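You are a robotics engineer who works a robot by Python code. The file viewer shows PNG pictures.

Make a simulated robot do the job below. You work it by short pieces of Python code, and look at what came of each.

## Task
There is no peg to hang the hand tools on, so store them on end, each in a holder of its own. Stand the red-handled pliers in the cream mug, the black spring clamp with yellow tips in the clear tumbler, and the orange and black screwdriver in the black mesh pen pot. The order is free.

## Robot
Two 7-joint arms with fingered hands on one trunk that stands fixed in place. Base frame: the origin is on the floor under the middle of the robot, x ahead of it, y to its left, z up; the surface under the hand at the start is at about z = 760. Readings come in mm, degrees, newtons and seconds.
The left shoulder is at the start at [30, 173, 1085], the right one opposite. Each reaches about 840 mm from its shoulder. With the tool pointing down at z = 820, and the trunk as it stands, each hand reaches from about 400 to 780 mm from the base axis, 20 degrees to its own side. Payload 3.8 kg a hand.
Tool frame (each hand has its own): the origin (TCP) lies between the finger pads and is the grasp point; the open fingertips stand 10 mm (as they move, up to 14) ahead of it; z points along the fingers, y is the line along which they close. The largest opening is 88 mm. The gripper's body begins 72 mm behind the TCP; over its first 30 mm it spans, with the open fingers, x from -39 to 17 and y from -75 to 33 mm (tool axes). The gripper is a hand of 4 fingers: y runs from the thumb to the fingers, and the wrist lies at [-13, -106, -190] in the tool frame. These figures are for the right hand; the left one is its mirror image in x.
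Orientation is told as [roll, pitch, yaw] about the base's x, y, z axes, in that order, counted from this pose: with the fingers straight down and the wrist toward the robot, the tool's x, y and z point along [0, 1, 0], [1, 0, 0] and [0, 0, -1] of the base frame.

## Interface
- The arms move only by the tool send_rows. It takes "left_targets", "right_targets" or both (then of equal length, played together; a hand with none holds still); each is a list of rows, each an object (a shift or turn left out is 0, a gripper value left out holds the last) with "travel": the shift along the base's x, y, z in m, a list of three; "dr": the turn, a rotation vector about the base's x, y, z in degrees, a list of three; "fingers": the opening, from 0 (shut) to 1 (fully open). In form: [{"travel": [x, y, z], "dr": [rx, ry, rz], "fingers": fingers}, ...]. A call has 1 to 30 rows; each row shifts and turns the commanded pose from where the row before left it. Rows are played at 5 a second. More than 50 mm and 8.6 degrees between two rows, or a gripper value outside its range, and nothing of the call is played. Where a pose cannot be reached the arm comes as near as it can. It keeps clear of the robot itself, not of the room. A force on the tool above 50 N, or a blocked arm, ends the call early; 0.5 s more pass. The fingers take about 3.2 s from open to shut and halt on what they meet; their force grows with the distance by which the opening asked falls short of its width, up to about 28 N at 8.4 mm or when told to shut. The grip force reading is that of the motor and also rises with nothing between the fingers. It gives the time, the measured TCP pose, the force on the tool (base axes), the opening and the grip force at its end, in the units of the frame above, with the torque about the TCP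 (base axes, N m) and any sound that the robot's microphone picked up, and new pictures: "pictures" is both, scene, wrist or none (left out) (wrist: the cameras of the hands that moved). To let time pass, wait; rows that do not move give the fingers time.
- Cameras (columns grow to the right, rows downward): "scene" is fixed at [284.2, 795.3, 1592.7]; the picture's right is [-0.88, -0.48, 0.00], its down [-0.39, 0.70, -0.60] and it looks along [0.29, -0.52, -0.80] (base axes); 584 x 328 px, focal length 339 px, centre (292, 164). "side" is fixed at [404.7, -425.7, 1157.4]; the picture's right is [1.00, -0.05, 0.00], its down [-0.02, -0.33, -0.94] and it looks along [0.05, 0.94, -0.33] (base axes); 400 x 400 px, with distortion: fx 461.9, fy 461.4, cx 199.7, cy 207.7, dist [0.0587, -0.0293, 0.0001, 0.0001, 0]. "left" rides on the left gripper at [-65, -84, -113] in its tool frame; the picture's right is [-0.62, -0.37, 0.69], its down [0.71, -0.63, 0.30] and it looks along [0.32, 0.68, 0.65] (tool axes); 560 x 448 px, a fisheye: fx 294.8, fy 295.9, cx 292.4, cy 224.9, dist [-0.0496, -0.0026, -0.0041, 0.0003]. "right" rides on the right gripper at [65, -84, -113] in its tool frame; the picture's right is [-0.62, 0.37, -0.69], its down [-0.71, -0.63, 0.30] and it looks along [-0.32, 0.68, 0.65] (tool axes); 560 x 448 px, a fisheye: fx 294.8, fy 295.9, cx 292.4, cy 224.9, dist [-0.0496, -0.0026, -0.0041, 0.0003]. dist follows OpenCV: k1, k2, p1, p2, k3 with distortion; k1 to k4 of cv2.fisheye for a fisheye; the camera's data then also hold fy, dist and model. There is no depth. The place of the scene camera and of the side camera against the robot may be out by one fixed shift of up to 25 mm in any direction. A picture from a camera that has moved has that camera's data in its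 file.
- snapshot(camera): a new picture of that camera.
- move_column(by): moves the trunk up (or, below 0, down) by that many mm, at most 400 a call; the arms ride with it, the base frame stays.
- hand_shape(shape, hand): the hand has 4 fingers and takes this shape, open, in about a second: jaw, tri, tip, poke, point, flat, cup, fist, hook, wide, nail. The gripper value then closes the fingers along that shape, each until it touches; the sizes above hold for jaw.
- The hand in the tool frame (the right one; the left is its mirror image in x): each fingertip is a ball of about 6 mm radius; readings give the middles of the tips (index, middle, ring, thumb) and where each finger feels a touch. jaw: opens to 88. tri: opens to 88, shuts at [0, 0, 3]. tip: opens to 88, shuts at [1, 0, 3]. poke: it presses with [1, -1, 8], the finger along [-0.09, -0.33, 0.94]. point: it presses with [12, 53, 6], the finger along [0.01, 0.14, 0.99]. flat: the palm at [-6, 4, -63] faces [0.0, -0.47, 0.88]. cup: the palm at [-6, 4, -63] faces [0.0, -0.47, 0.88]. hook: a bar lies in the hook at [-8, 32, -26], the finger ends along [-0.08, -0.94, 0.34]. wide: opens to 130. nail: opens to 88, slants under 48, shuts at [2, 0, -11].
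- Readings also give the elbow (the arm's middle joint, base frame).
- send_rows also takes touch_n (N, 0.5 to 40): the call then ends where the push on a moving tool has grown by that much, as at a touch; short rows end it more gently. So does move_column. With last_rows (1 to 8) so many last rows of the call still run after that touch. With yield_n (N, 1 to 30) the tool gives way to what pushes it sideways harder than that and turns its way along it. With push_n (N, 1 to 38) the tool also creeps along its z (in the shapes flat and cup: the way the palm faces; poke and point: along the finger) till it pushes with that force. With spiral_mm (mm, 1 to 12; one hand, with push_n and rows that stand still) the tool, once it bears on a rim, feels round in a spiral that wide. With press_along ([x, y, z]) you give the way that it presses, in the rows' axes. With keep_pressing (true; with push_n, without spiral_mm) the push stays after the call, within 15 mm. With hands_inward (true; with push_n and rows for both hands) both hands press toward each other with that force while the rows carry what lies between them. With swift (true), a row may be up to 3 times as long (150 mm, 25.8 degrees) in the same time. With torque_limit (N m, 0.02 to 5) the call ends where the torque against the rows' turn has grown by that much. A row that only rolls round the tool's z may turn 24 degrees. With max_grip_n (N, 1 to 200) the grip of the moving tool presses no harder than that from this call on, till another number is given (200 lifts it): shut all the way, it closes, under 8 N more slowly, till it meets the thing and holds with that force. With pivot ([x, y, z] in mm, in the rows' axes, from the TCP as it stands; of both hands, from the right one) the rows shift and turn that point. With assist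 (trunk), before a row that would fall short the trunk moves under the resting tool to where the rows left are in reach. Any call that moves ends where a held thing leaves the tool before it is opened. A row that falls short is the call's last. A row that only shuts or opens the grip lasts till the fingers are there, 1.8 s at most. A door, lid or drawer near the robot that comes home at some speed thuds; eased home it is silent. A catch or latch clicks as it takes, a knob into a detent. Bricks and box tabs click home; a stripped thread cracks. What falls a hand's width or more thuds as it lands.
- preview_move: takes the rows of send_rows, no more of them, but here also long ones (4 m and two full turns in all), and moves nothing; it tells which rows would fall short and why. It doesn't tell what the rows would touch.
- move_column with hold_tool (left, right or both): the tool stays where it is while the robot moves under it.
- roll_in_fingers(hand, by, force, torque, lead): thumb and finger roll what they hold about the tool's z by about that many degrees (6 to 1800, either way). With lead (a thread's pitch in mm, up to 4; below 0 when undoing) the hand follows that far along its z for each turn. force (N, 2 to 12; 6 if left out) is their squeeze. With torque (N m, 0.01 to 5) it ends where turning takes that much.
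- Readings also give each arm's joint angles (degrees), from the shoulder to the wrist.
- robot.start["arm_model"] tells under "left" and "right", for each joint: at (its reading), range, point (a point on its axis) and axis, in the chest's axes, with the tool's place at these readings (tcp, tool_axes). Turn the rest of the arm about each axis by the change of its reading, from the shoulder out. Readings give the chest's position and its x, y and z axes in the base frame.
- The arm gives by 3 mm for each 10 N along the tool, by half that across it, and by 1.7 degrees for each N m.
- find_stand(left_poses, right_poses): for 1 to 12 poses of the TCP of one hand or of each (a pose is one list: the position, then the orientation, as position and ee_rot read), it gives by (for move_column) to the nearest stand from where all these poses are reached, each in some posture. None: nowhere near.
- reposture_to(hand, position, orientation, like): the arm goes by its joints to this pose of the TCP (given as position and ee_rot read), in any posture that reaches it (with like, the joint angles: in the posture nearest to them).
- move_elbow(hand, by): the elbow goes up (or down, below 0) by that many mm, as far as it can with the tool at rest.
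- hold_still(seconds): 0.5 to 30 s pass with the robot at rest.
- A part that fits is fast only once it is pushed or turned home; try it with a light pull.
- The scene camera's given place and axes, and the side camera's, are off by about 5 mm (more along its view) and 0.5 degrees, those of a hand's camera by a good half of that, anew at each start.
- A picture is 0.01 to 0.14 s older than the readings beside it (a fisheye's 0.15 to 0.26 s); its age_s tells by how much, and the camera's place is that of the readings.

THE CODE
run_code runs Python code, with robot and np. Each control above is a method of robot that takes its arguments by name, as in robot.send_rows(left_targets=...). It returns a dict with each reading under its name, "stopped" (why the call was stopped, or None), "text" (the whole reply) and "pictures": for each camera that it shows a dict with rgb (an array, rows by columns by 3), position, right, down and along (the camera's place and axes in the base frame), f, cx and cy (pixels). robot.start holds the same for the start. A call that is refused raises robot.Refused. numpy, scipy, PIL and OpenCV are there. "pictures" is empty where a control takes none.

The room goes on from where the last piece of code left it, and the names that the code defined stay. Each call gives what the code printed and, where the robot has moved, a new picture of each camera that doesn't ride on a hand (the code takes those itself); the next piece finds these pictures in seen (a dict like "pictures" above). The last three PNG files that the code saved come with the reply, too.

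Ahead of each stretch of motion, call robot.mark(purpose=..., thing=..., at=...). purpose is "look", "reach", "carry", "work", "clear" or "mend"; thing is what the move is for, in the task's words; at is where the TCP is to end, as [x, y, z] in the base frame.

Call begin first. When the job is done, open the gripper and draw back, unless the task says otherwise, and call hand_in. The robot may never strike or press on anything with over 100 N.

Request:
begin()

```text
The code runs in /workdir/runs/start0.
time: 0.0
left_position: [314.8, 488.5, 1043.1]
left_ee_rot: [0.1, 0.0, 0.0]
left_wrist_force: [-0.7, 1.4, 0.5]
left_torque: [-0.01, -0.04, -0.01]
left_opening: 87.6
left_finger_force: 0.0
left_shape: jaw
left_fingertips: [[-5.1, 48.6, 1.2], [8.7, 50.4, 3.8], [23.8, 49.8, 0.5], [0.3, -49.7, 1.2]]
left_joint angles: [46.5, -2.3, -8.3, 113.2, 33.5, 36.7, -83.1]
left_elbow: [40.1, 302.9, 1382.1]
right_position: [555.0, 12.5, 1072.1]
right_ee_rot: [0.1, -0.1, 0.0]
right_wrist_force: [-0.1, 1.3, 0.6]
right_torque: [-0.02, -0.01, 0.01]
right_opening: 87.8
right_finger_force: 0.1
right_shape: jaw
right_fingertips: [[5.0, 48.8, 1.5], [-8.7, 50.0, 3.0], [-22.9, 50.1, 0.5], [0.5, -50.1, 1.4]]
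right_joint angles: [-42.9, 35.7, -21.4, 90.6, -36.3, 34.2, 47.9]
right_elbow: [195.4, -127.6, 1360.6]
trunk travel left (down, up): [-92.0, 498.0]
chest position: [-1.0, 0.3, 1084.6]
chest axes: [[1.0, 0.0004, -0.0002], [-0.0004, 1.0, -0.0001], [0.0002, 0.0001, 1.0]]
at 0 s; pictures: scene, side
```

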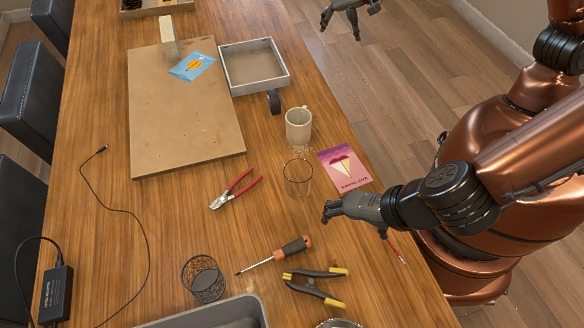

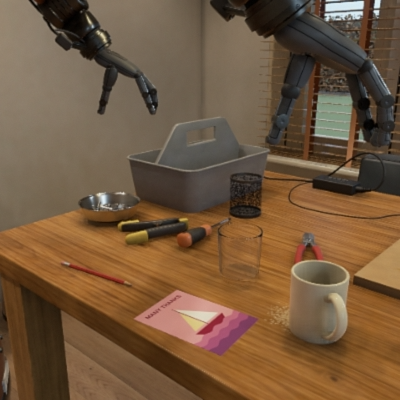

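```python
from PIL import Image
import cv2
print(robot.start.keys())
P={}
for c in ['scene','side','left','right']:
    r=robot.snapshot(camera=c)
    P[c]=r['pictures'][c]
    print(c,{k:v for k,v in P[c].items() if k!='rgb'})
def save(p,name,scale=2,box=None):
    im=Image.fromarray(np.asarray(p['rgb']).astype(np.uint8))
    if box: im=im.crop(box)
    im=im.resize((int(im.width*scale),int(im.height*scale)),Image.BICUBIC)
    im.save(name)
save(P['scene'],'scene.png',5,(160,90,420,328))
save(P['left'],'left.png',2)
save(P['right'],'right.png',2)
print(robot.start['arm_model'])
```

```text
dict_keys(['stopped', 'text', 'time', 'left_position', 'left_ee_rot', 'left_wrist_force', 'left_torque', 'left_opening', 'left_finger_force', 'left_shape', 'left_fingertips', 'left_joint angles', 'left_elbow', 'right_position', 'right_ee_rot', 'right_wrist_force', 'right_torque', 'right_opening', 'right_finger_force', 'right_shape', 'right_fingertips', 'right_joint angles', 'right_elbow', 'trunk travel left (down, up)', 'chest position', 'chest axes', 'pictures', 'arm_model'])
scene {'position': array([ 284.2,  795.3, 1592.7]), 'right': array([-0.8777, -0.4793,  0.    ]), 'down': array([-0.385 ,  0.7049, -0.5957]), 'along': array([ 0.2855, -0.5228, -0.8032]), 'f': 338.8, 'cx': 292.0, 'cy': 164.0, 'age_s': 0.111}
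side {'position': array([ 404.7, -425.7, 1157.4]), 'right': array([ 0.9986, -0.0537,  0.    ]), 'down': array([-0.0177, -0.3294, -0.944 ]), 'along': array([ 0.0507,  0.9427, -0.3299]), 'f': 461.9, 'cx': 199.7, 'cy': 207.7, 'fy': 461.4, 'dist': array([ 0.0587, -0.0293,  0.0001,  0.0001,  0.    ]), 'model': 'radial', 'age_s': 0.126}
left {'position': array([ 229.7,  422.9, 1154.9]), 'right': array([-0.3675, -0.6206, -0.6927]), 'down': array([-0.6313,  0.7134, -0.3042]), 'along': array([ 0.6829,  0.3255, -0.6539]), 'f': 294.8, 'cx': 292.4, 'cy': 224.9, 'fy': 295.9, 'dist': array([-0.0496, -0.0026, -0.0041,  0.0003]), 'model': 'fisheye', 'age_s': 0.2}
right {'position': array([ 471.3,   79.4, 1184.6]), 'right': array([ 0.3692, -0.6189,  0.6933]), 'down': array([-0.6287, -0.7157, -0.3041]), 'along': array([ 0.6844, -0.3236, -0.6534]), 'f': 294.8, 'cx': 292.4, 'cy': 224.9, 'fy': 295.9, 'dist': array([-0.0496, -0.0026, -0.0041,  0.0003]), 'model': 'fisheye', 'age_s': 0.228}
{'left': {'at': [46.52, -2.3, -8.32, 113.24, 33.5, 36.68, -83.12], 'range': [[-129.0, 129.0], [-84.0, 118.0], [-147.0, 147.0], [2.0, 147.0], [-164.0, 164.0], [-115.0, 115.0], [-172.0, 172.0]], 'point': [[29.8, 119.1, -148.3], [29.8, 173.3, 0.3], [27.1, 203.8, 92.0], [41.2, 302.6, 297.5], [99.8, 380.3, 268.2], [209.0, 500.4, 147.3], [251.1, 500.4, 91.4]], 'axis': [[-0.0002, 0.3428, 0.9394], [-0.7255, 0.6465, -0.236], [0.0278, -0.3152, -0.9486], [-0.8174, 0.5391, -0.2031], [-0.5397, -0.5934, 0.5972], [-0.7928, 0.1196, -0.5977], [-0.602, -0.0004, 0.7985]], 'slides': [False, False, False, False, False, False, False], 'tcp': [315.0, 487.9, -42.4], 'tool_axes': [[-0.0004, 1.0, 0.0001], [1.0, 0.0004, 0.0002], [0.0002, 0.0001, -1.0]]}, 'right': {'at': [-42.92, 35.65, -21.41, 90.55, -36.29, 34.24, 47.93], 'range': [[-129.0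, 129.0], [-84.0, 118.0], [-147.0, 147.0], [2.0, 147.0], [-164.0, 164.0], [-115.0, 115.0], [-172.0, 172.0]], 'point': [[29.8, -119.3, -148.3], [29.8, -173.6, 0.2], [71.0, -164.5, 87.2], [195.8, -128.4, 275.2], [287.3, -85.1, 265.7], [448.9, -0.5, 178.1], [491.0, -0.5, 122.2]], 'axis': [[0.0002, 0.343, -0.9393], [-0.681, 0.6879, 0.2511], [0.4266, 0.0941, 0.8995], [-0.4168, 0.9031, 0.1032], [0.7985, 0.418, -0.4331], [-0.593, 0.6698, -0.4468], [0.602, 0.0003, -0.7985]], 'slides': [False, False, False, False, False, False, False], 'tcp': [554.8, 12.2, -11.7], 'tool_axes': [[-0.0004, 1.0, 0.0001], [1.0, 0.0004, 0.0002], [0.0002, 0.0001, -1.0]]}}
at 0 s; pictures: scene.png, left.png, right.png
```

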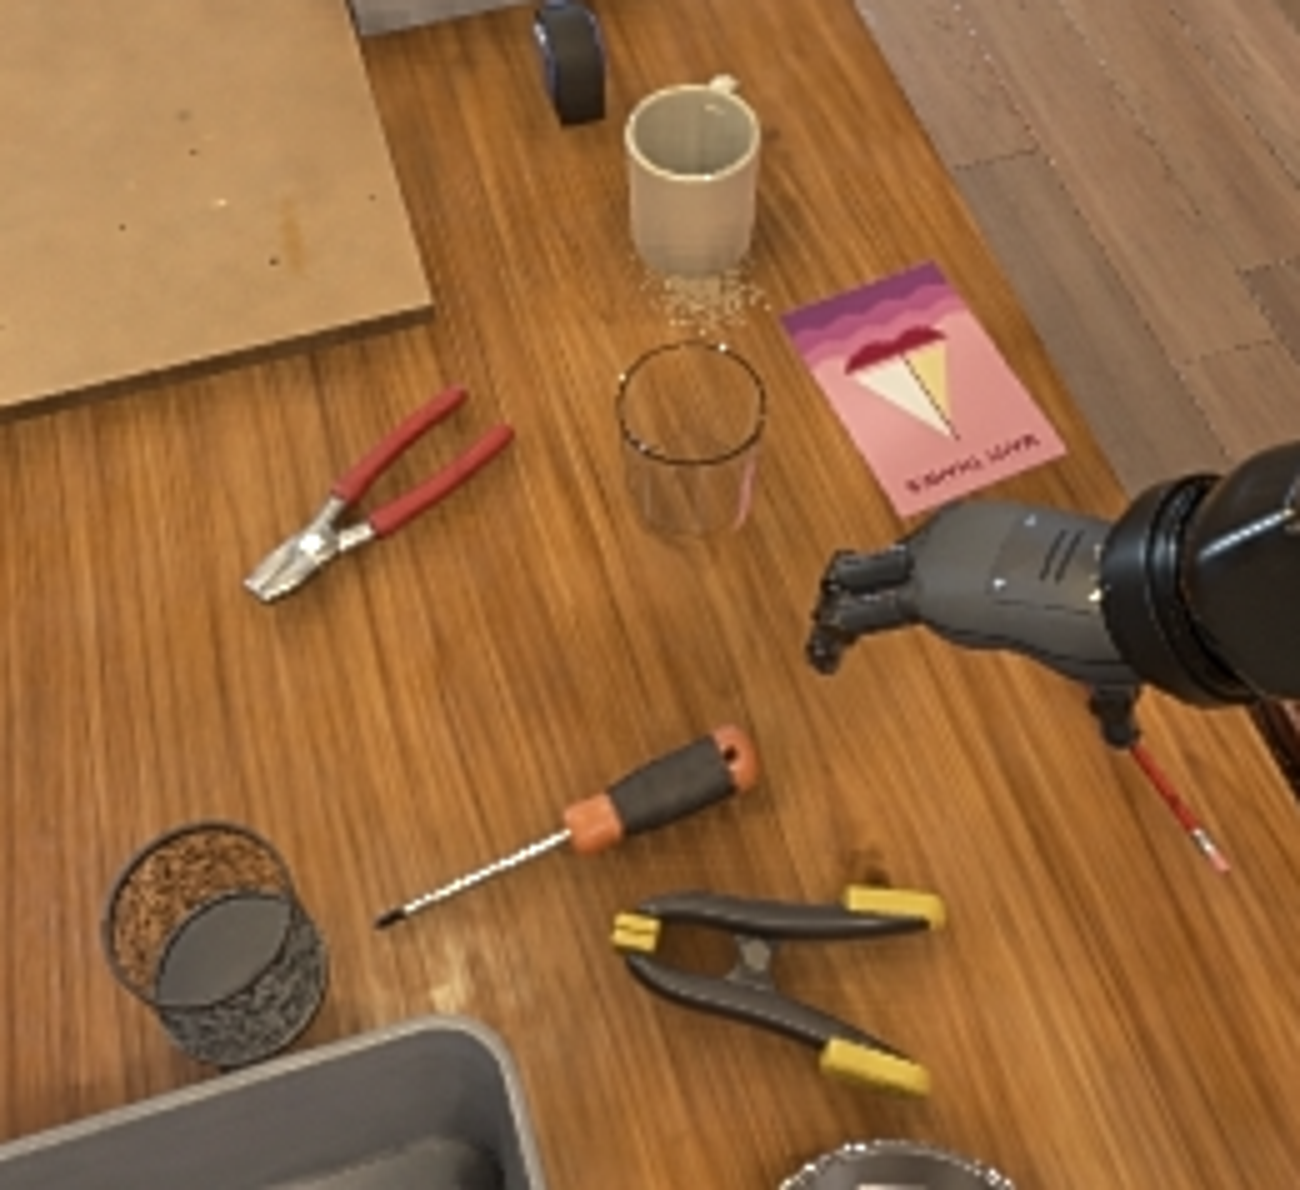

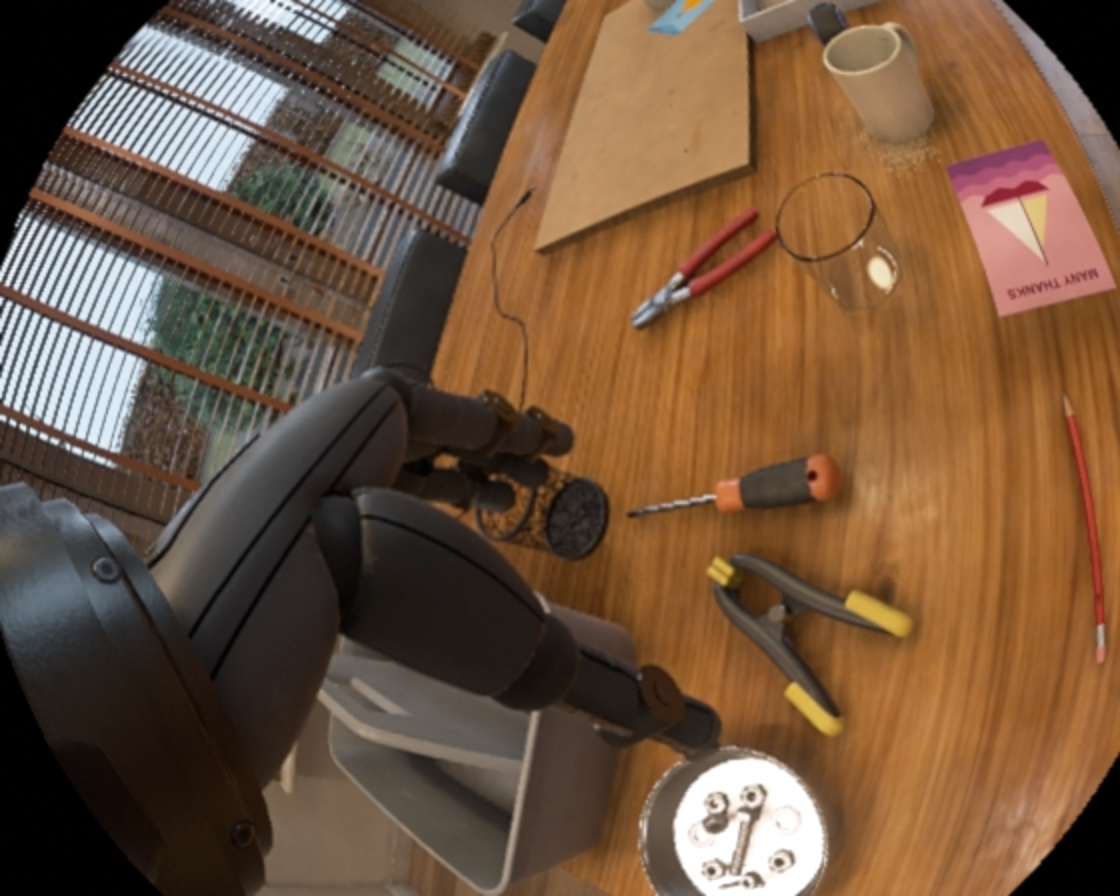

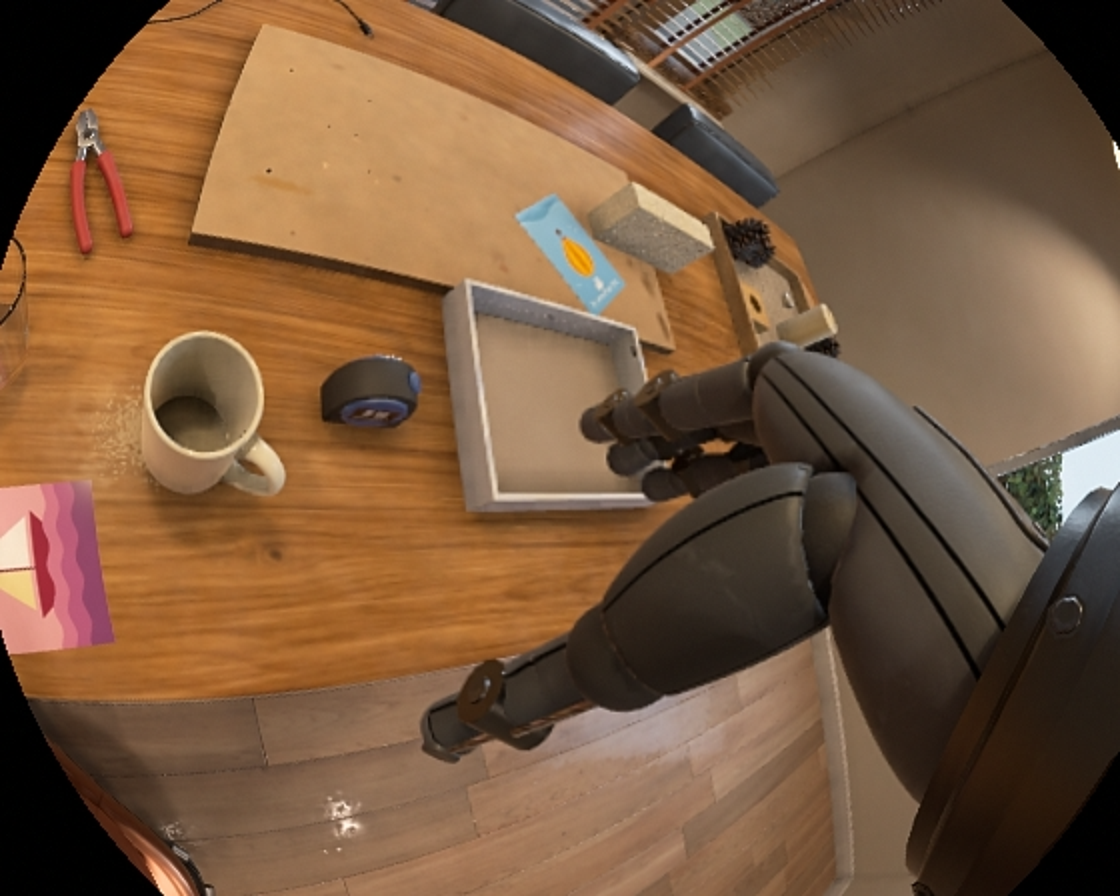

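```python
from PIL import ImageDraw
from scipy.spatial.transform import Rotation as Rot
from scipy.optimize import least_squares
def ray(p,u,v):
    fx=p['f'];fy=p.get('fy',fx)
    K=np.array([[fx,0,p['cx']],[0,fy,p['cy']],[0,0,1.]])
    pt=np.array([[[u,v]]],float)
    m=p.get('model')
    if m=='fisheye':
        x=(u-p['cx'])/fx;y=(v-p['cy'])/fy
        td=np.hypot(x,y);k=p['dist'];t=td
        for i in range(30):
            t=td/(1+k[0]*t**2+k[1]*t**4+k[2]*t**6+k[3]*t**8)
        d=np.array([np.sin(t)*x/max(td,1e-9),np.sin(t)*y/max(td,1e-9),np.cos(t)])
    else:
        if m=='radial': x,y=cv2.undistortPoints(pt,K,np.array(p['dist']))[0,0]
        else: x,y=(u-p['cx'])/fx,(v-p['cy'])/fy
        d=np.array([x,y,1.])
    d=d[0]*np.array(p['right'])+d[1]*np.array(p['down'])+d[2]*np.array(p['along'])
    return np.array(p['position'],float),d/np.linalg.norm(d)
def proj(p,X):
    X=np.array(X,float)-p['position']
    x,y,z=X@p['right'],X@p['down'],X@p['along']
    fx=p['f'];fy=p.get('fy',fx);m=p.get('model')
    if m=='fisheye':
        r=np.hypot(x,y);t=np.arctan2(r,z);k=p['dist']
        td=t*(1+k[0]*t**2+k[1]*t**4+k[2]*t**6+k[3]*t**8)
        a,b=td*x/r,td*y/r
    else:
        a,b=x/z,y/z
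        if m=='radial':
            k=p['dist'];r2=a*a+b*b;s=1+k[0]*r2+k[1]*r2*r2
            a,b=a*s,b*s
    return np.stack([fx*a+p['cx'],fy*b+p['cy']],-1)
def onz(p,u,v,z):
    o,d=ray(p,u,v);return o+d*(z-o[2])/d[2]
def tri(obs):
    A=np.zeros((3,3));b=np.zeros(3)
    for p,u,v in obs:
        o,d=ray(p,u,v);M=np.eye(3)-np.outer(d,d);A+=M;b+=M@o
    X=np.linalg.solve(A,b)
    return X.round(1),[(proj(p,X)-[u,v]).round(1).tolist() for p,u,v in obs]
def crop(p,name,box,scale=6,step=10,pts=None,lines=None,gamma=1.0):
    a=np.asarray(p['rgb']).astype(float)
    a=(255*(a/255)**gamma).astype(np.uint8)
    im=Image.fromarray(a).crop(box)
    im=im.resize((int(im.width*scale),int(im.height*scale)),Image.BICUBIC)
    d=ImageDraw.Draw(im)
    f=lambda u,v:((u+.5-box[0])*scale,(v+.5-box[1])*scale)
    for u in range((box[0]//step+1)*step,box[2],step):
        x,_=f(u,0);d.line([(x,0),(x,6)],fill='cyan');d.text((x-8,7),str(u),fill='cyan')
        for v in range((box[1]//step+1)*step,box[3],step):
            x,y=f(u,v);d.point([(x,y),(x+1,y),(x,y+1),(x-1,y),(x,y-1)],fill='cyan')
    for v in range((box[1]//step+1)*step,box[3],step):
        _,y=f(0,v);d.line([(0,y),(6,y)],fill='cyan');d.text((8,y-5),str(v),fill='cyan')
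    if pts is not None:
        for X in pts:
            x,y=f(*proj(p,X));d.ellipse([x-2,y-2,x+2,y+2],fill='lime')
    if lines is not None:
        for L in lines:
            d.line([f(*proj(p,X)) for X in L],fill='lime')
    im.save(name)
def avg(c,n=8):
    ps=[robot.snapshot(camera=c)['pictures'][c] for i in range(n)]
    p=dict(ps[-1]);p['rgb']=np.mean([q['rgb'] for q in ps],0).round().astype(np.uint8);return p
P={c:avg(c,4) for c in P}
crop(P['side'],'side.png',(100,160,370,360),5)
crop(P['left'],'left.png',(225,210,480,390),5)
crop(P['left'],'left2.png',(300,0,560,180),5)
```

```text
at 0 s; pictures: side.png, left.png, left2.png
```

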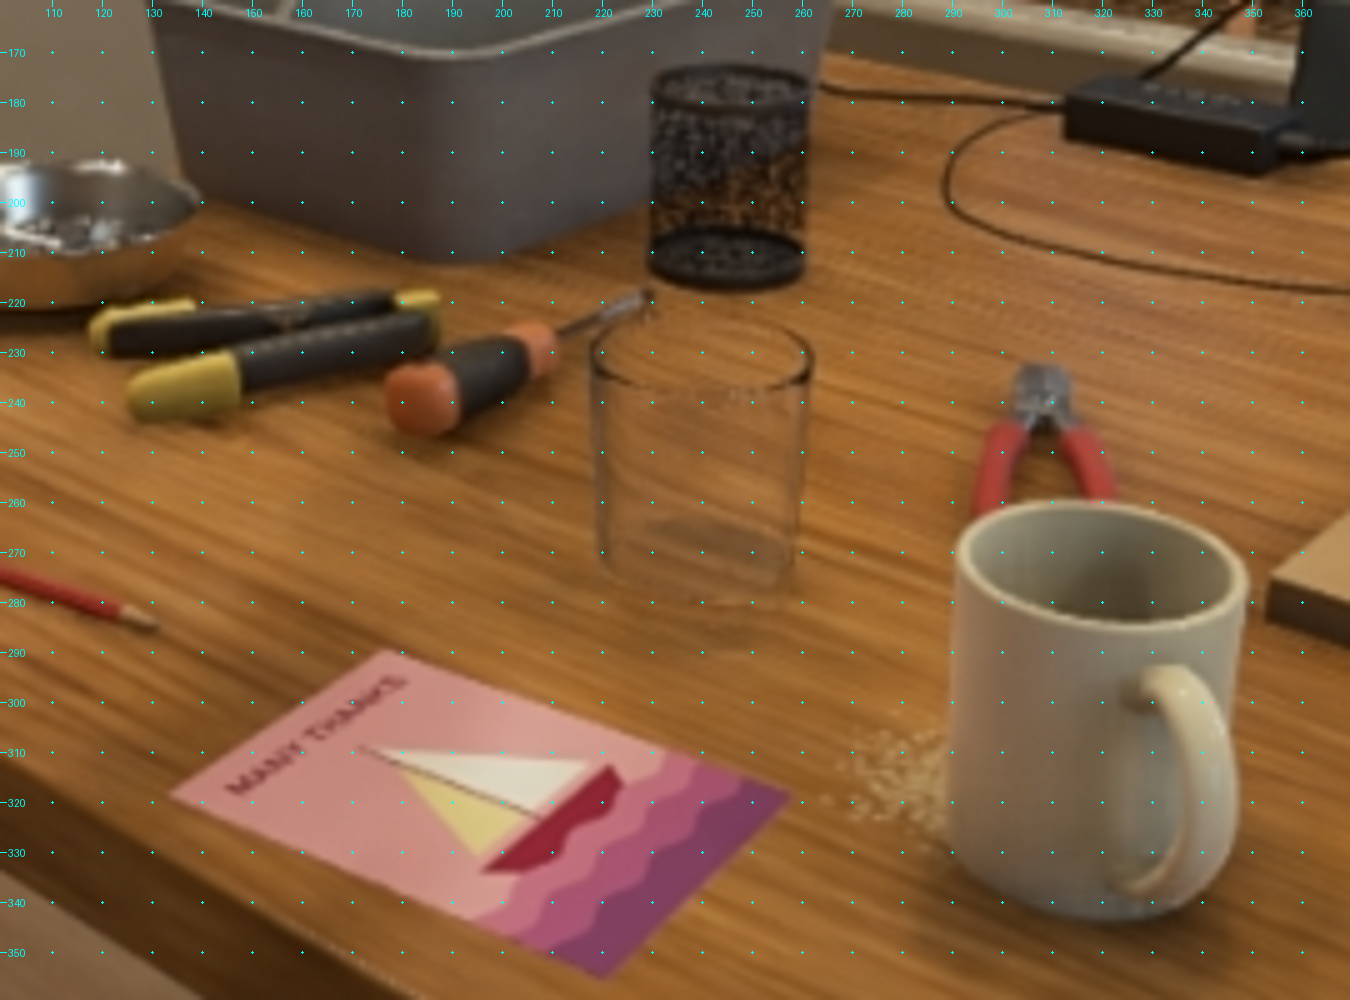

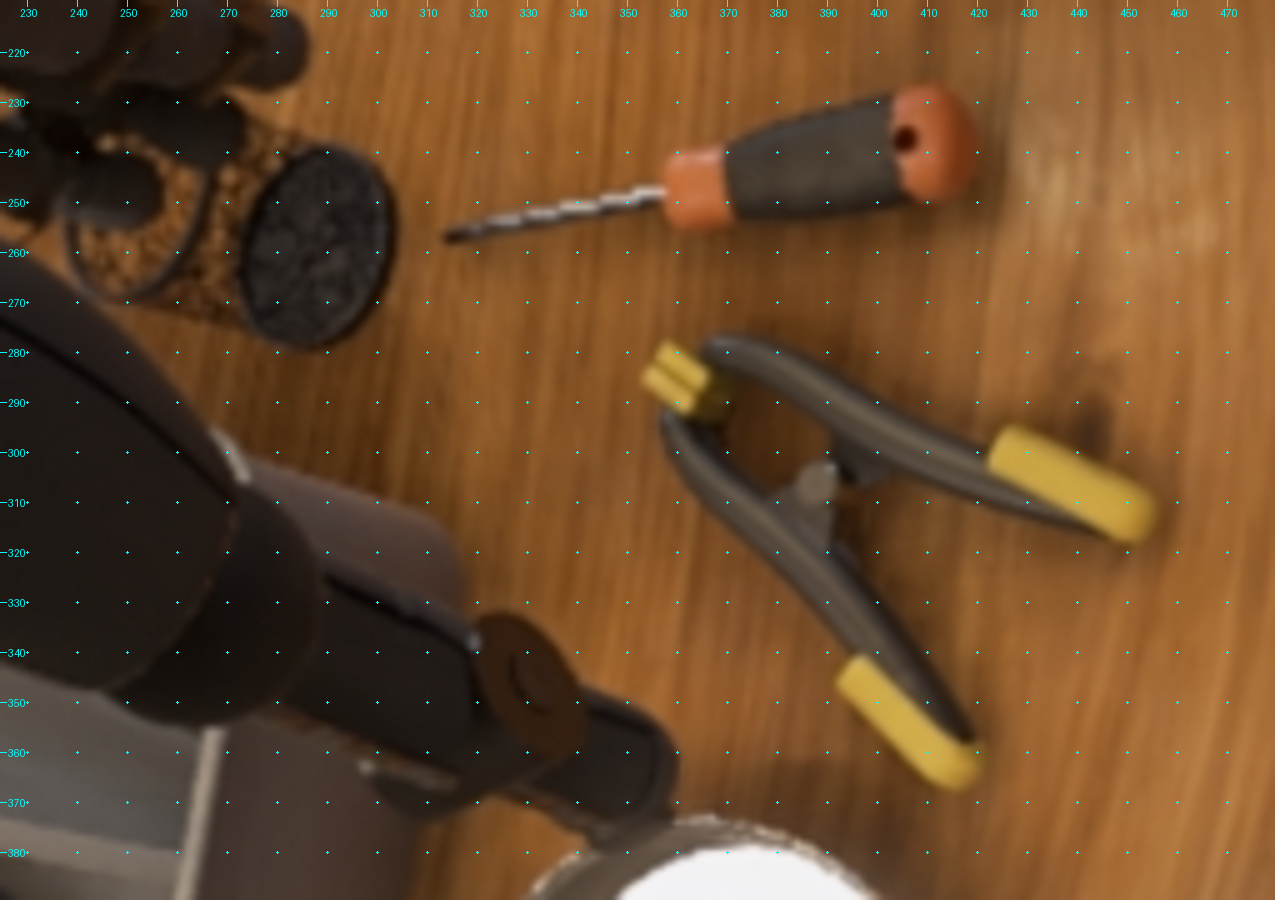

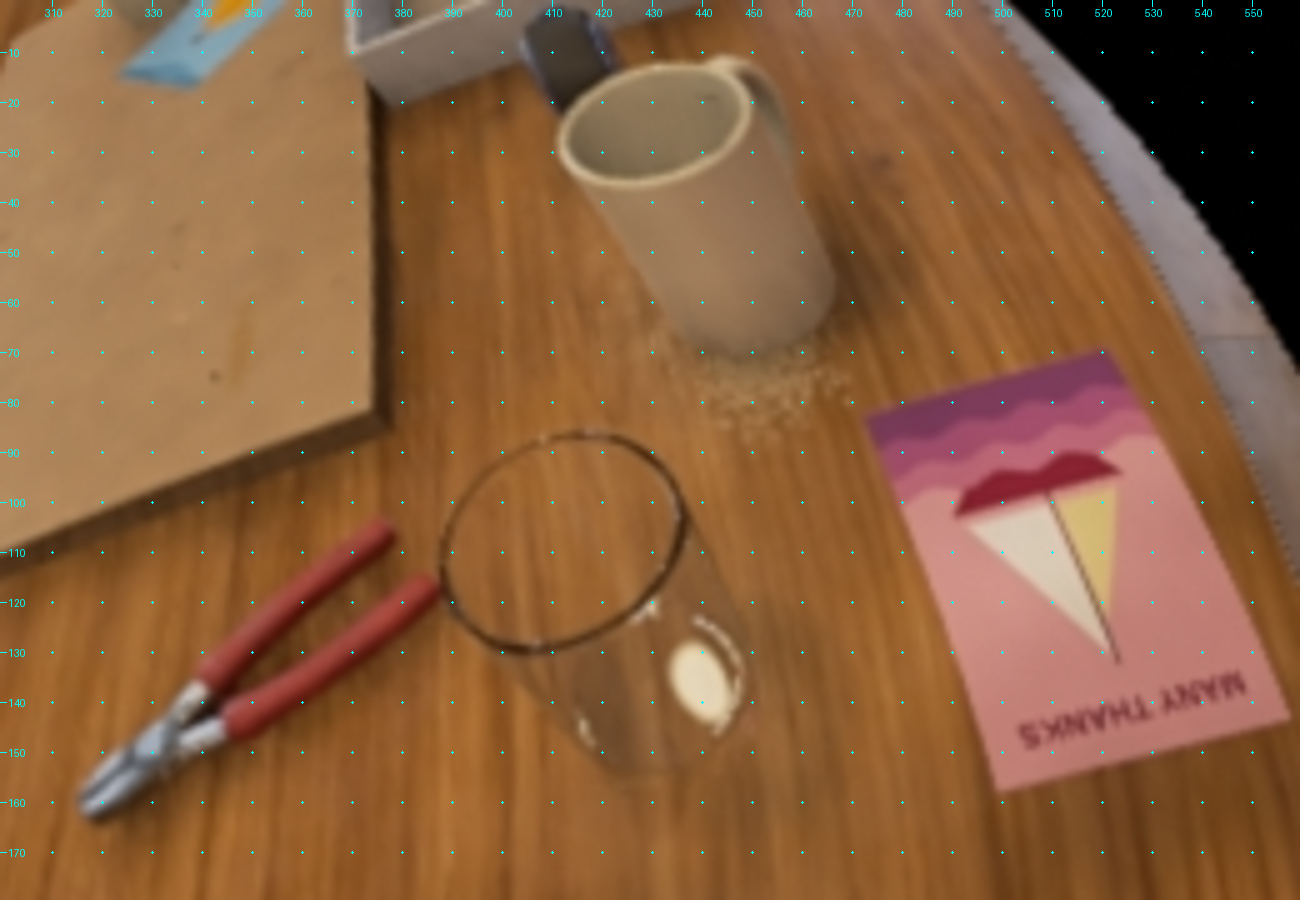

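```python
crop(P['scene'],'s1.png',(190,95,390,225),7)
crop(P['scene'],'s2.png',(170,220,420,328),6)
crop(P['right'],'r.png',(0,30,230,340),4)
```

```text
at 0 s; pictures: s1.png, s2.png, r.png
```

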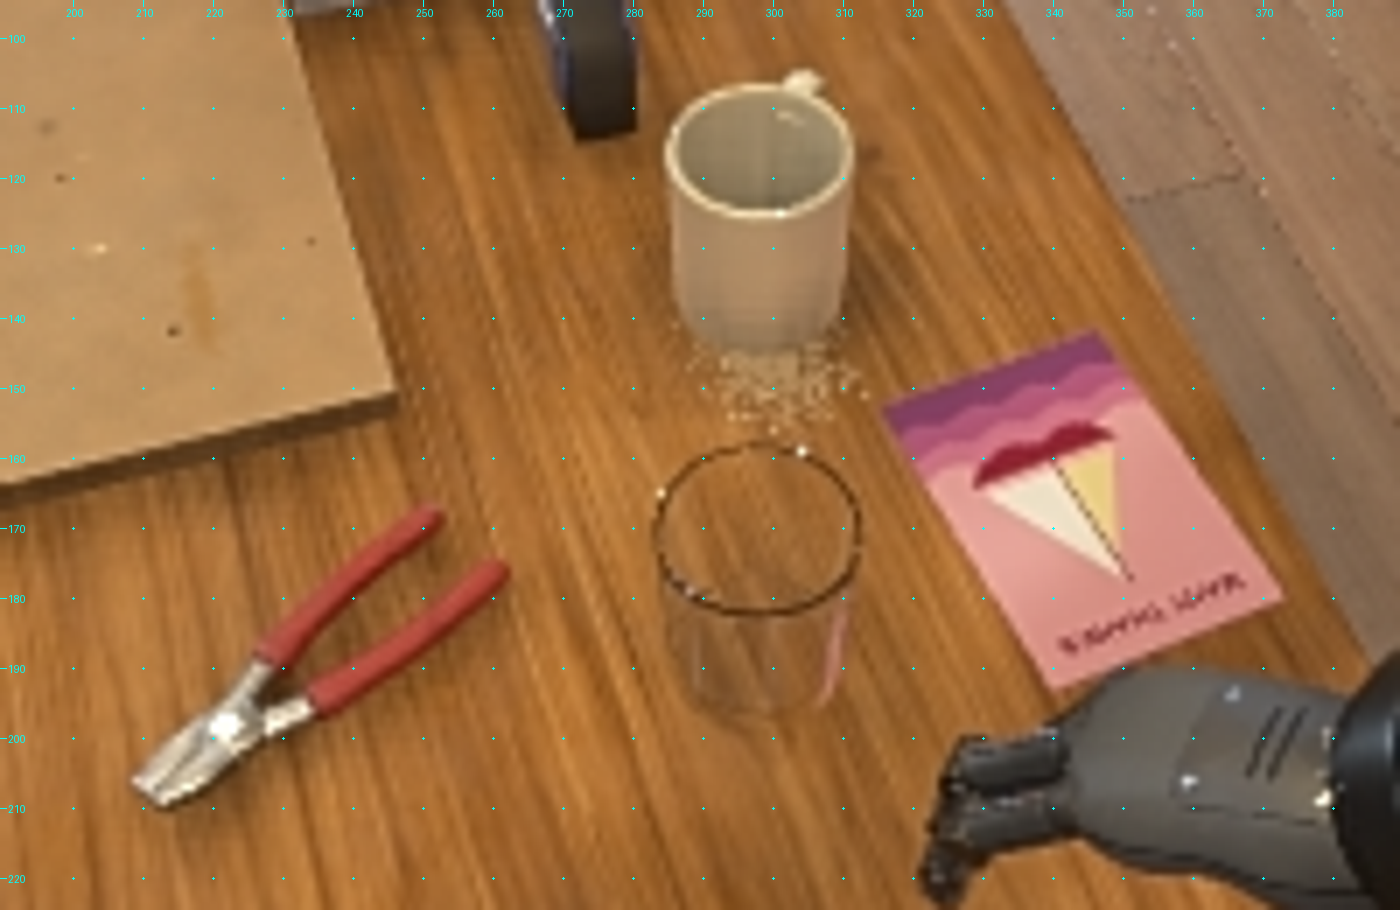

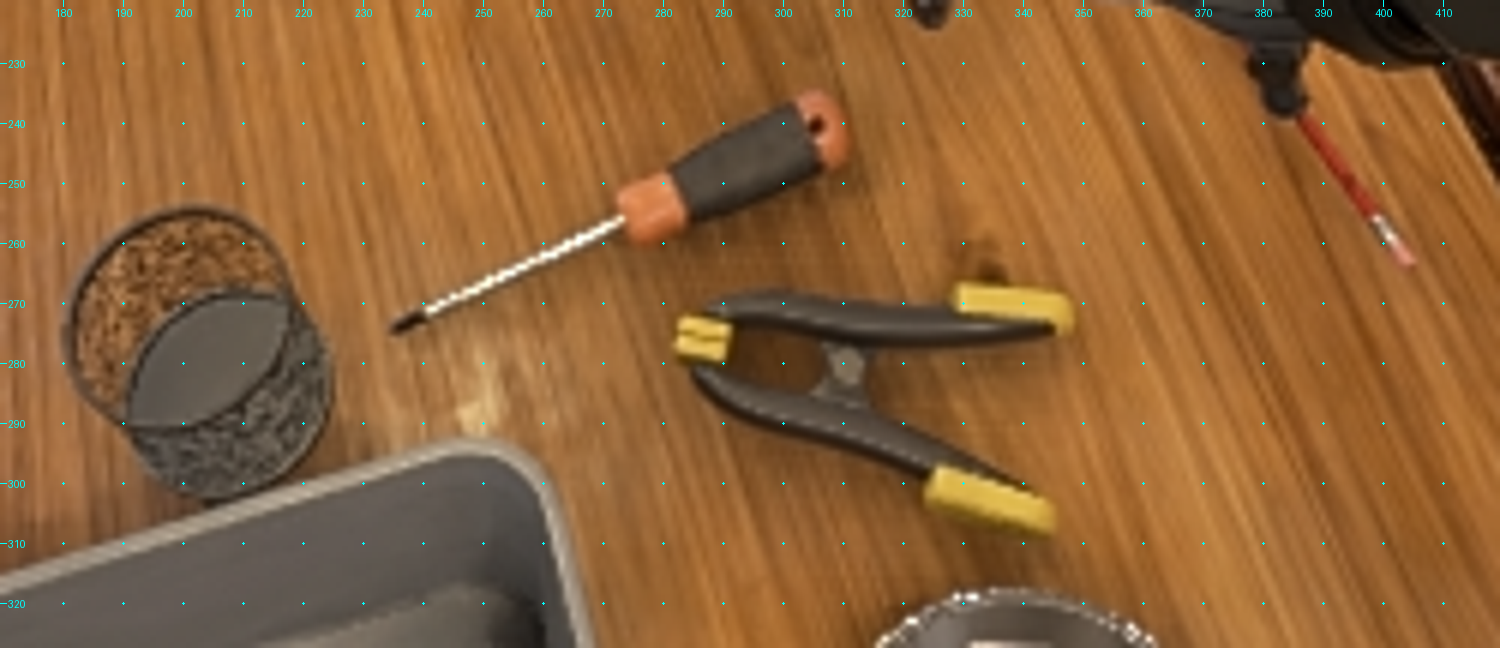

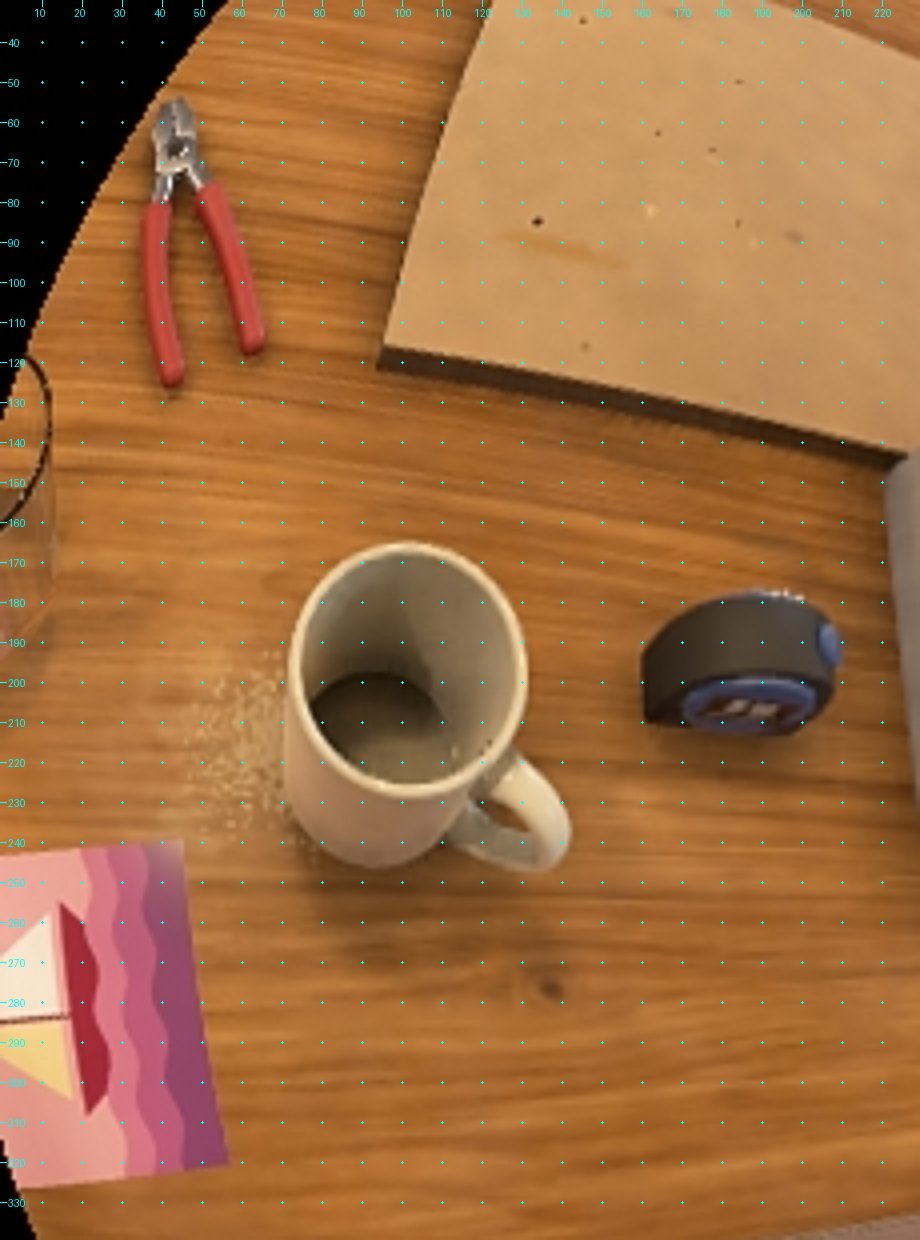

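```python
OBS={
'A':dict(scene=(315.2,153),side=(257.8,318.5),left=(472.2,82.3),right=(45,239.3)),
'B':dict(scene=(346.2,141.5),side=(221,355.5),left=(520.7,69.1),right=(56.8,320.3)),
'C':dict(scene=(373,180.2),side=(133,318.3),left=(557.6,143)),
'D':dict(scene=(340.2,193.3),side=(176.5,289),left=(499,158)),
'bc':dict(scene=(246.2,150.3),side=(352.8,277.3),left=(374.2,81),right=(95.2,115.5)),
'bs':dict(scene=(214.2,141.8),left=(342.5,74.8),right=(133.8,84.7)),
'mast':dict(scene=(351.3,177.5),side=(171,308.5),left=(523.4,132.3)),
'sdtip':dict(scene=(234.5,274.7),side=(230,218),left=(313.3,257.2)),
'sdhole':dict(scene=(305.5,240.2),left=(405.6,237.3)),
'cpiv':dict(scene=(310.6,280.5),left=(387.5,306.3)),
'cjaw':dict(scene=(286.4,275.7),left=(359.8,285),side=(183,218.8)),
'pend':dict(scene=(404.6,263.6),left=(549.7,330)),
'knot':dict(scene=(313.8,116.6),left=(475.8,31.5),right=(137,276.5)),
'ph1':dict(scene=(252,167.7),left=(377.3,105.3),right=(63,116.5)),
'ph2':dict(scene=(261.3,175.4),left=(387,116.3),right=(42.7,124.8)),
'pn':dict(scene=(210.6,207.8),left=(317,161.5),right=(43.3,54.3),side=(308,233.5)),
}
cams=['scene','side','left','right']
names=list(OBS)
X0=np.array([tri([(P[c],*uv) for c,uv in OBS[n].items()])[0] for n in names])
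def adj(p,t,r):
    q=dict(p);R=Rot.from_rotvec(np.radians(r)).as_matrix()
    q['position']=p['position']+t
    for k in ['right','down','along']:q[k]=R@p[k]
    return q
def mk(x):
    sh=x[24:27]
    return {c:adj(P[c],x[6*i:6*i+3]+(sh if i<2 else 0),x[6*i+3:6*i+6]) for i,c in enumerate(cams)}
def res(x):
    C=mk(x);X=x[28:].reshape(-1,3);r=[]
    for n,Xn in zip(names,X):
        for c,uv in OBS[n].items(): r+=list((proj(C[c],Xn)-uv)/0.5)
        if n in ['A','B','C','D','mast','knot']: r.append((Xn[2]-x[27])/0.4)
    for i in range(4):
        r+=list(x[6*i:6*i+3]/(5 if i<2 else 2.5));r+=list(x[6*i+3:6*i+6]/(.5 if i<2 else .3))
    r+=list(x[24:27]/14);r.append((x[27]-760)/5)
    return np.array(r)
s=least_squares(res,np.r_[np.zeros(27),760,X0.ravel()])
print(s.cost,s.x[:24].reshape(4,6).round(2),s.x[24:28].round(1))
C=mk(s.x);XP=dict(zip(names,s.x[28:].reshape(-1,3)))
for n in names: print(n,XP[n].round(1),[(proj(C[c],XP[n])-uv).round(1).tolist() for c,uv in OBS[n].items()])
BA=s.x.copy()
```

```text
10.505837797527386 [[ 0.88 -0.25 -3.9   0.28  0.03 -0.42]
 [-1.13 -0.89  3.79  0.08 -0.42 -0.02]
 [-1.89  0.53  1.29  0.22  0.26  0.07]
 [ 1.96 -0.24 -1.85 -0.26 -0.05  0.02]] [ -1.9  -8.9  -0.9 762.3]
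A [528.3 180.6 762.5] [[0.0, -0.2], [0.2, 0.3], [0.0, 0.2], [-0.3, -0.0]]
B [461.9  93.8 762.3] [[-0.2, 0.1], [-0.3, -0.0], [0.0, -0.3], [0.1, -0.1]]
C [335.1 191.5 762.2] [[0.1, -0.3], [0.1, -0.3], [0.1, 0.0]]
D [402.5 279.1 762.3] [[-0.3, -0.1], [-0.2, -0.0], [0.0, -0.0]]
bc [713.9 283.5 778. ] [[-0.1, 0.1], [0.1, -0.6], [0.1, 0.4], [0.3, 0.5]]
bs [818.8 302.7 780.1] [[0.0, 0.0], [0.0, -0.0], [0.0, -0.0]]
mast [393.7 215.3 762.4] [[0.1, 0.5], [0.1, 0.2], [0.0, -0.1]]
sdtip [535.2 614.8 767.3] [[-0.0, -0.1], [-0.0, 0.0], [-0.0, 0.0]]
sdhole [418.9 464.8 793. ] [[0.1, 0.1], [-0.0, -0.1]]
cpiv [364.5 545.8 786. ] [[-0.0, -0.0], [0.0, 0.0]]
cjaw [419.8 562.8 786.2] [[0.0, -0.0], [-0.0, 0.0], [-0.0, 0.0]]
pend [180.3 393.1 766.2] [[-0.1, -0.1], [0.1, 0.1]]
knot [599.5  42.4 762.3] [[0.3, -0.1], [0.0, 0.1], [0.1, -0.1]]
ph1 [667.9 324.9 768.5] [[-0.1, 0.0], [0.4, -0.0], [0.0, -0.3]]
ph2 [628.2 334.6 768. ] [[0.4, -0.0], [-0.1, 0.1], [0.2, -0.1]]
pn [693.5 494.7 773.1] [[-0.1, -0.1], [-0.5, -0.3], [-0.4, 0.2], [0.0, 0.3]]
at 0 s; pictures: none, as the robot has not moved
```

```python
def circ(c,r,n=72):
    a=np.linspace(0,2*np.pi,n+1);return np.c_[c[0]+r*np.cos(a),c[1]+r*np.sin(a),np.full(n+1,c[2])]
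def fitc(obs,x0):
    def f(x):
        r=[]
        for p,pts in obs:
            q=proj(p,circ(x[:3],x[3],1440))
            for uv in pts: r.append(np.linalg.norm(q-uv,axis=1).min())
        return r
    s=least_squares(f,x0,diff_step=1e-4);return s.x.round(1),np.round(s.fun,1)
mug=fitc([(C['scene'],[(284.4,116.5),(311.5,116),(298,106.3),(298,126)]),(C['side'],[(290.6,270),(349.2,276),(314,259.5),(324,285.5)]),(C['left'],[(411,28),(449.8,21),(435,12),(426,37)]),(C['right'],[(71.7,196),(131.5,197),(101,164.8),(102,228.6)])],[570,110,860,40])
tum=fitc([(C['scene'],[(283.3,171),(312.2,170),(298,157.7),(298,182.2)]),(C['side'],[(218,231),(262,231.5),(240,239)]),(C['left'],[(388,113),(436.3,103),(417,86.3),(405,130)])],[480,350,850,40])
pot=fitc([(C['scene'],[(179.7,275),(202,253.5),(196,291.2),(218.7,271)]),(C['side'],[(229.7,177),(262.3,178),(246,172.3),(246,182.5)]),(C['left'],[(237.3,255),(250,270.3),(267.5,245)])],[560,660,850,40])
potb=fitc([(C['scene'],[(225,282),(206,303)]),(C['side'],[(229.3,212.5),(260.5,213),(245,217.7)]),(C['left'],[(304,255),(285,279.5),(290,238.5)])],[560,660,762,40])
print(mug,tum,pot,potb,sep='\n')
def ortho(p,cx,cy,z,half,sc=4,gamma=1.0,lines=None):
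    # up = +x, left = +y
    n=int(2*half*sc);j,i=np.meshgrid(np.arange(n),np.arange(n))
    X=np.stack([cx+half-i/sc,cy+half-j/sc,np.full(i.shape,float(z))],-1)
    uv=proj(p,X).astype(np.float32)
    a=(255*(np.asarray(p['rgb'])/255.)**gamma).astype(np.uint8)
    im=Image.fromarray(cv2.remap(a,uv[...,0],uv[...,1],cv2.INTER_CUBIC));d=ImageDraw.Draw(im)
    for x in range(int((cx-half)//20+1)*20,int(cx+half),20):
        d.text((0,(cx+half-x)*sc-5),str(x),fill='cyan')
        for y in range(int((cy-half)//20+1)*20,int(cy+half),20):
            a,b=(cy+half-y)*sc,(cx+half-x)*sc;d.ellipse([a-1,b-1,a+1,b+1],fill='cyan');d.text((a-8,0),str(y),fill='cyan')
    if lines:
        for L in lines: d.line([((cy+half-q[1])*sc,(cx+half-q[0])*sc) for q in L],fill='lime')
    return im
def hcat(ims,name):
    W=sum(i.width for i in ims);im=Image.new('RGB',(W,max(i.height for i in ims)));x=0
    for i in ims: im.paste(i,(x,0));x+=i.width
    im.save(name)
hcat([ortho(C[c],350,545,782,100,3.7) for c in ['scene','left']],'o1.png')
hcat([ortho(C[c],470,530,775,110,3.4) for c in ['scene','left']],'o2.png')
hcat([ortho(C[c],670,410,769,100,2.6) for c in ['scene','left','right']],'o3.png')
```

```text
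(array([605.8, 147.8, 857.7,  40. ]), array([0.6, 0.2, 0.1, 0.3, 0. , 0.3, 0.7, 0.7, 0.1, 0.2, 0.5, 0.6, 0.4,
       0. , 0.6, 0.4]))
(array([516. , 321. , 853.1,  39.3]), array([0. , 0.7, 0.5, 0.2, 0.3, 0.1, 0.3, 0.3, 0.4, 0.1, 0.6]))
(array([578.3, 664.4, 857.2,  41.6]), array([0.1, 0.2, 0.3, 0.1, 0.4, 0.5, 0.3, 1. , 0.6, 0. , 0.3]))
(array([578.8, 664.5, 765.5,  41.3]), array([0. , 0.3, 0.3, 0.5, 0.4, 0. , 0.1, 0.3]))
at 0 s; pictures: o1.png, o2.png, o3.png
```

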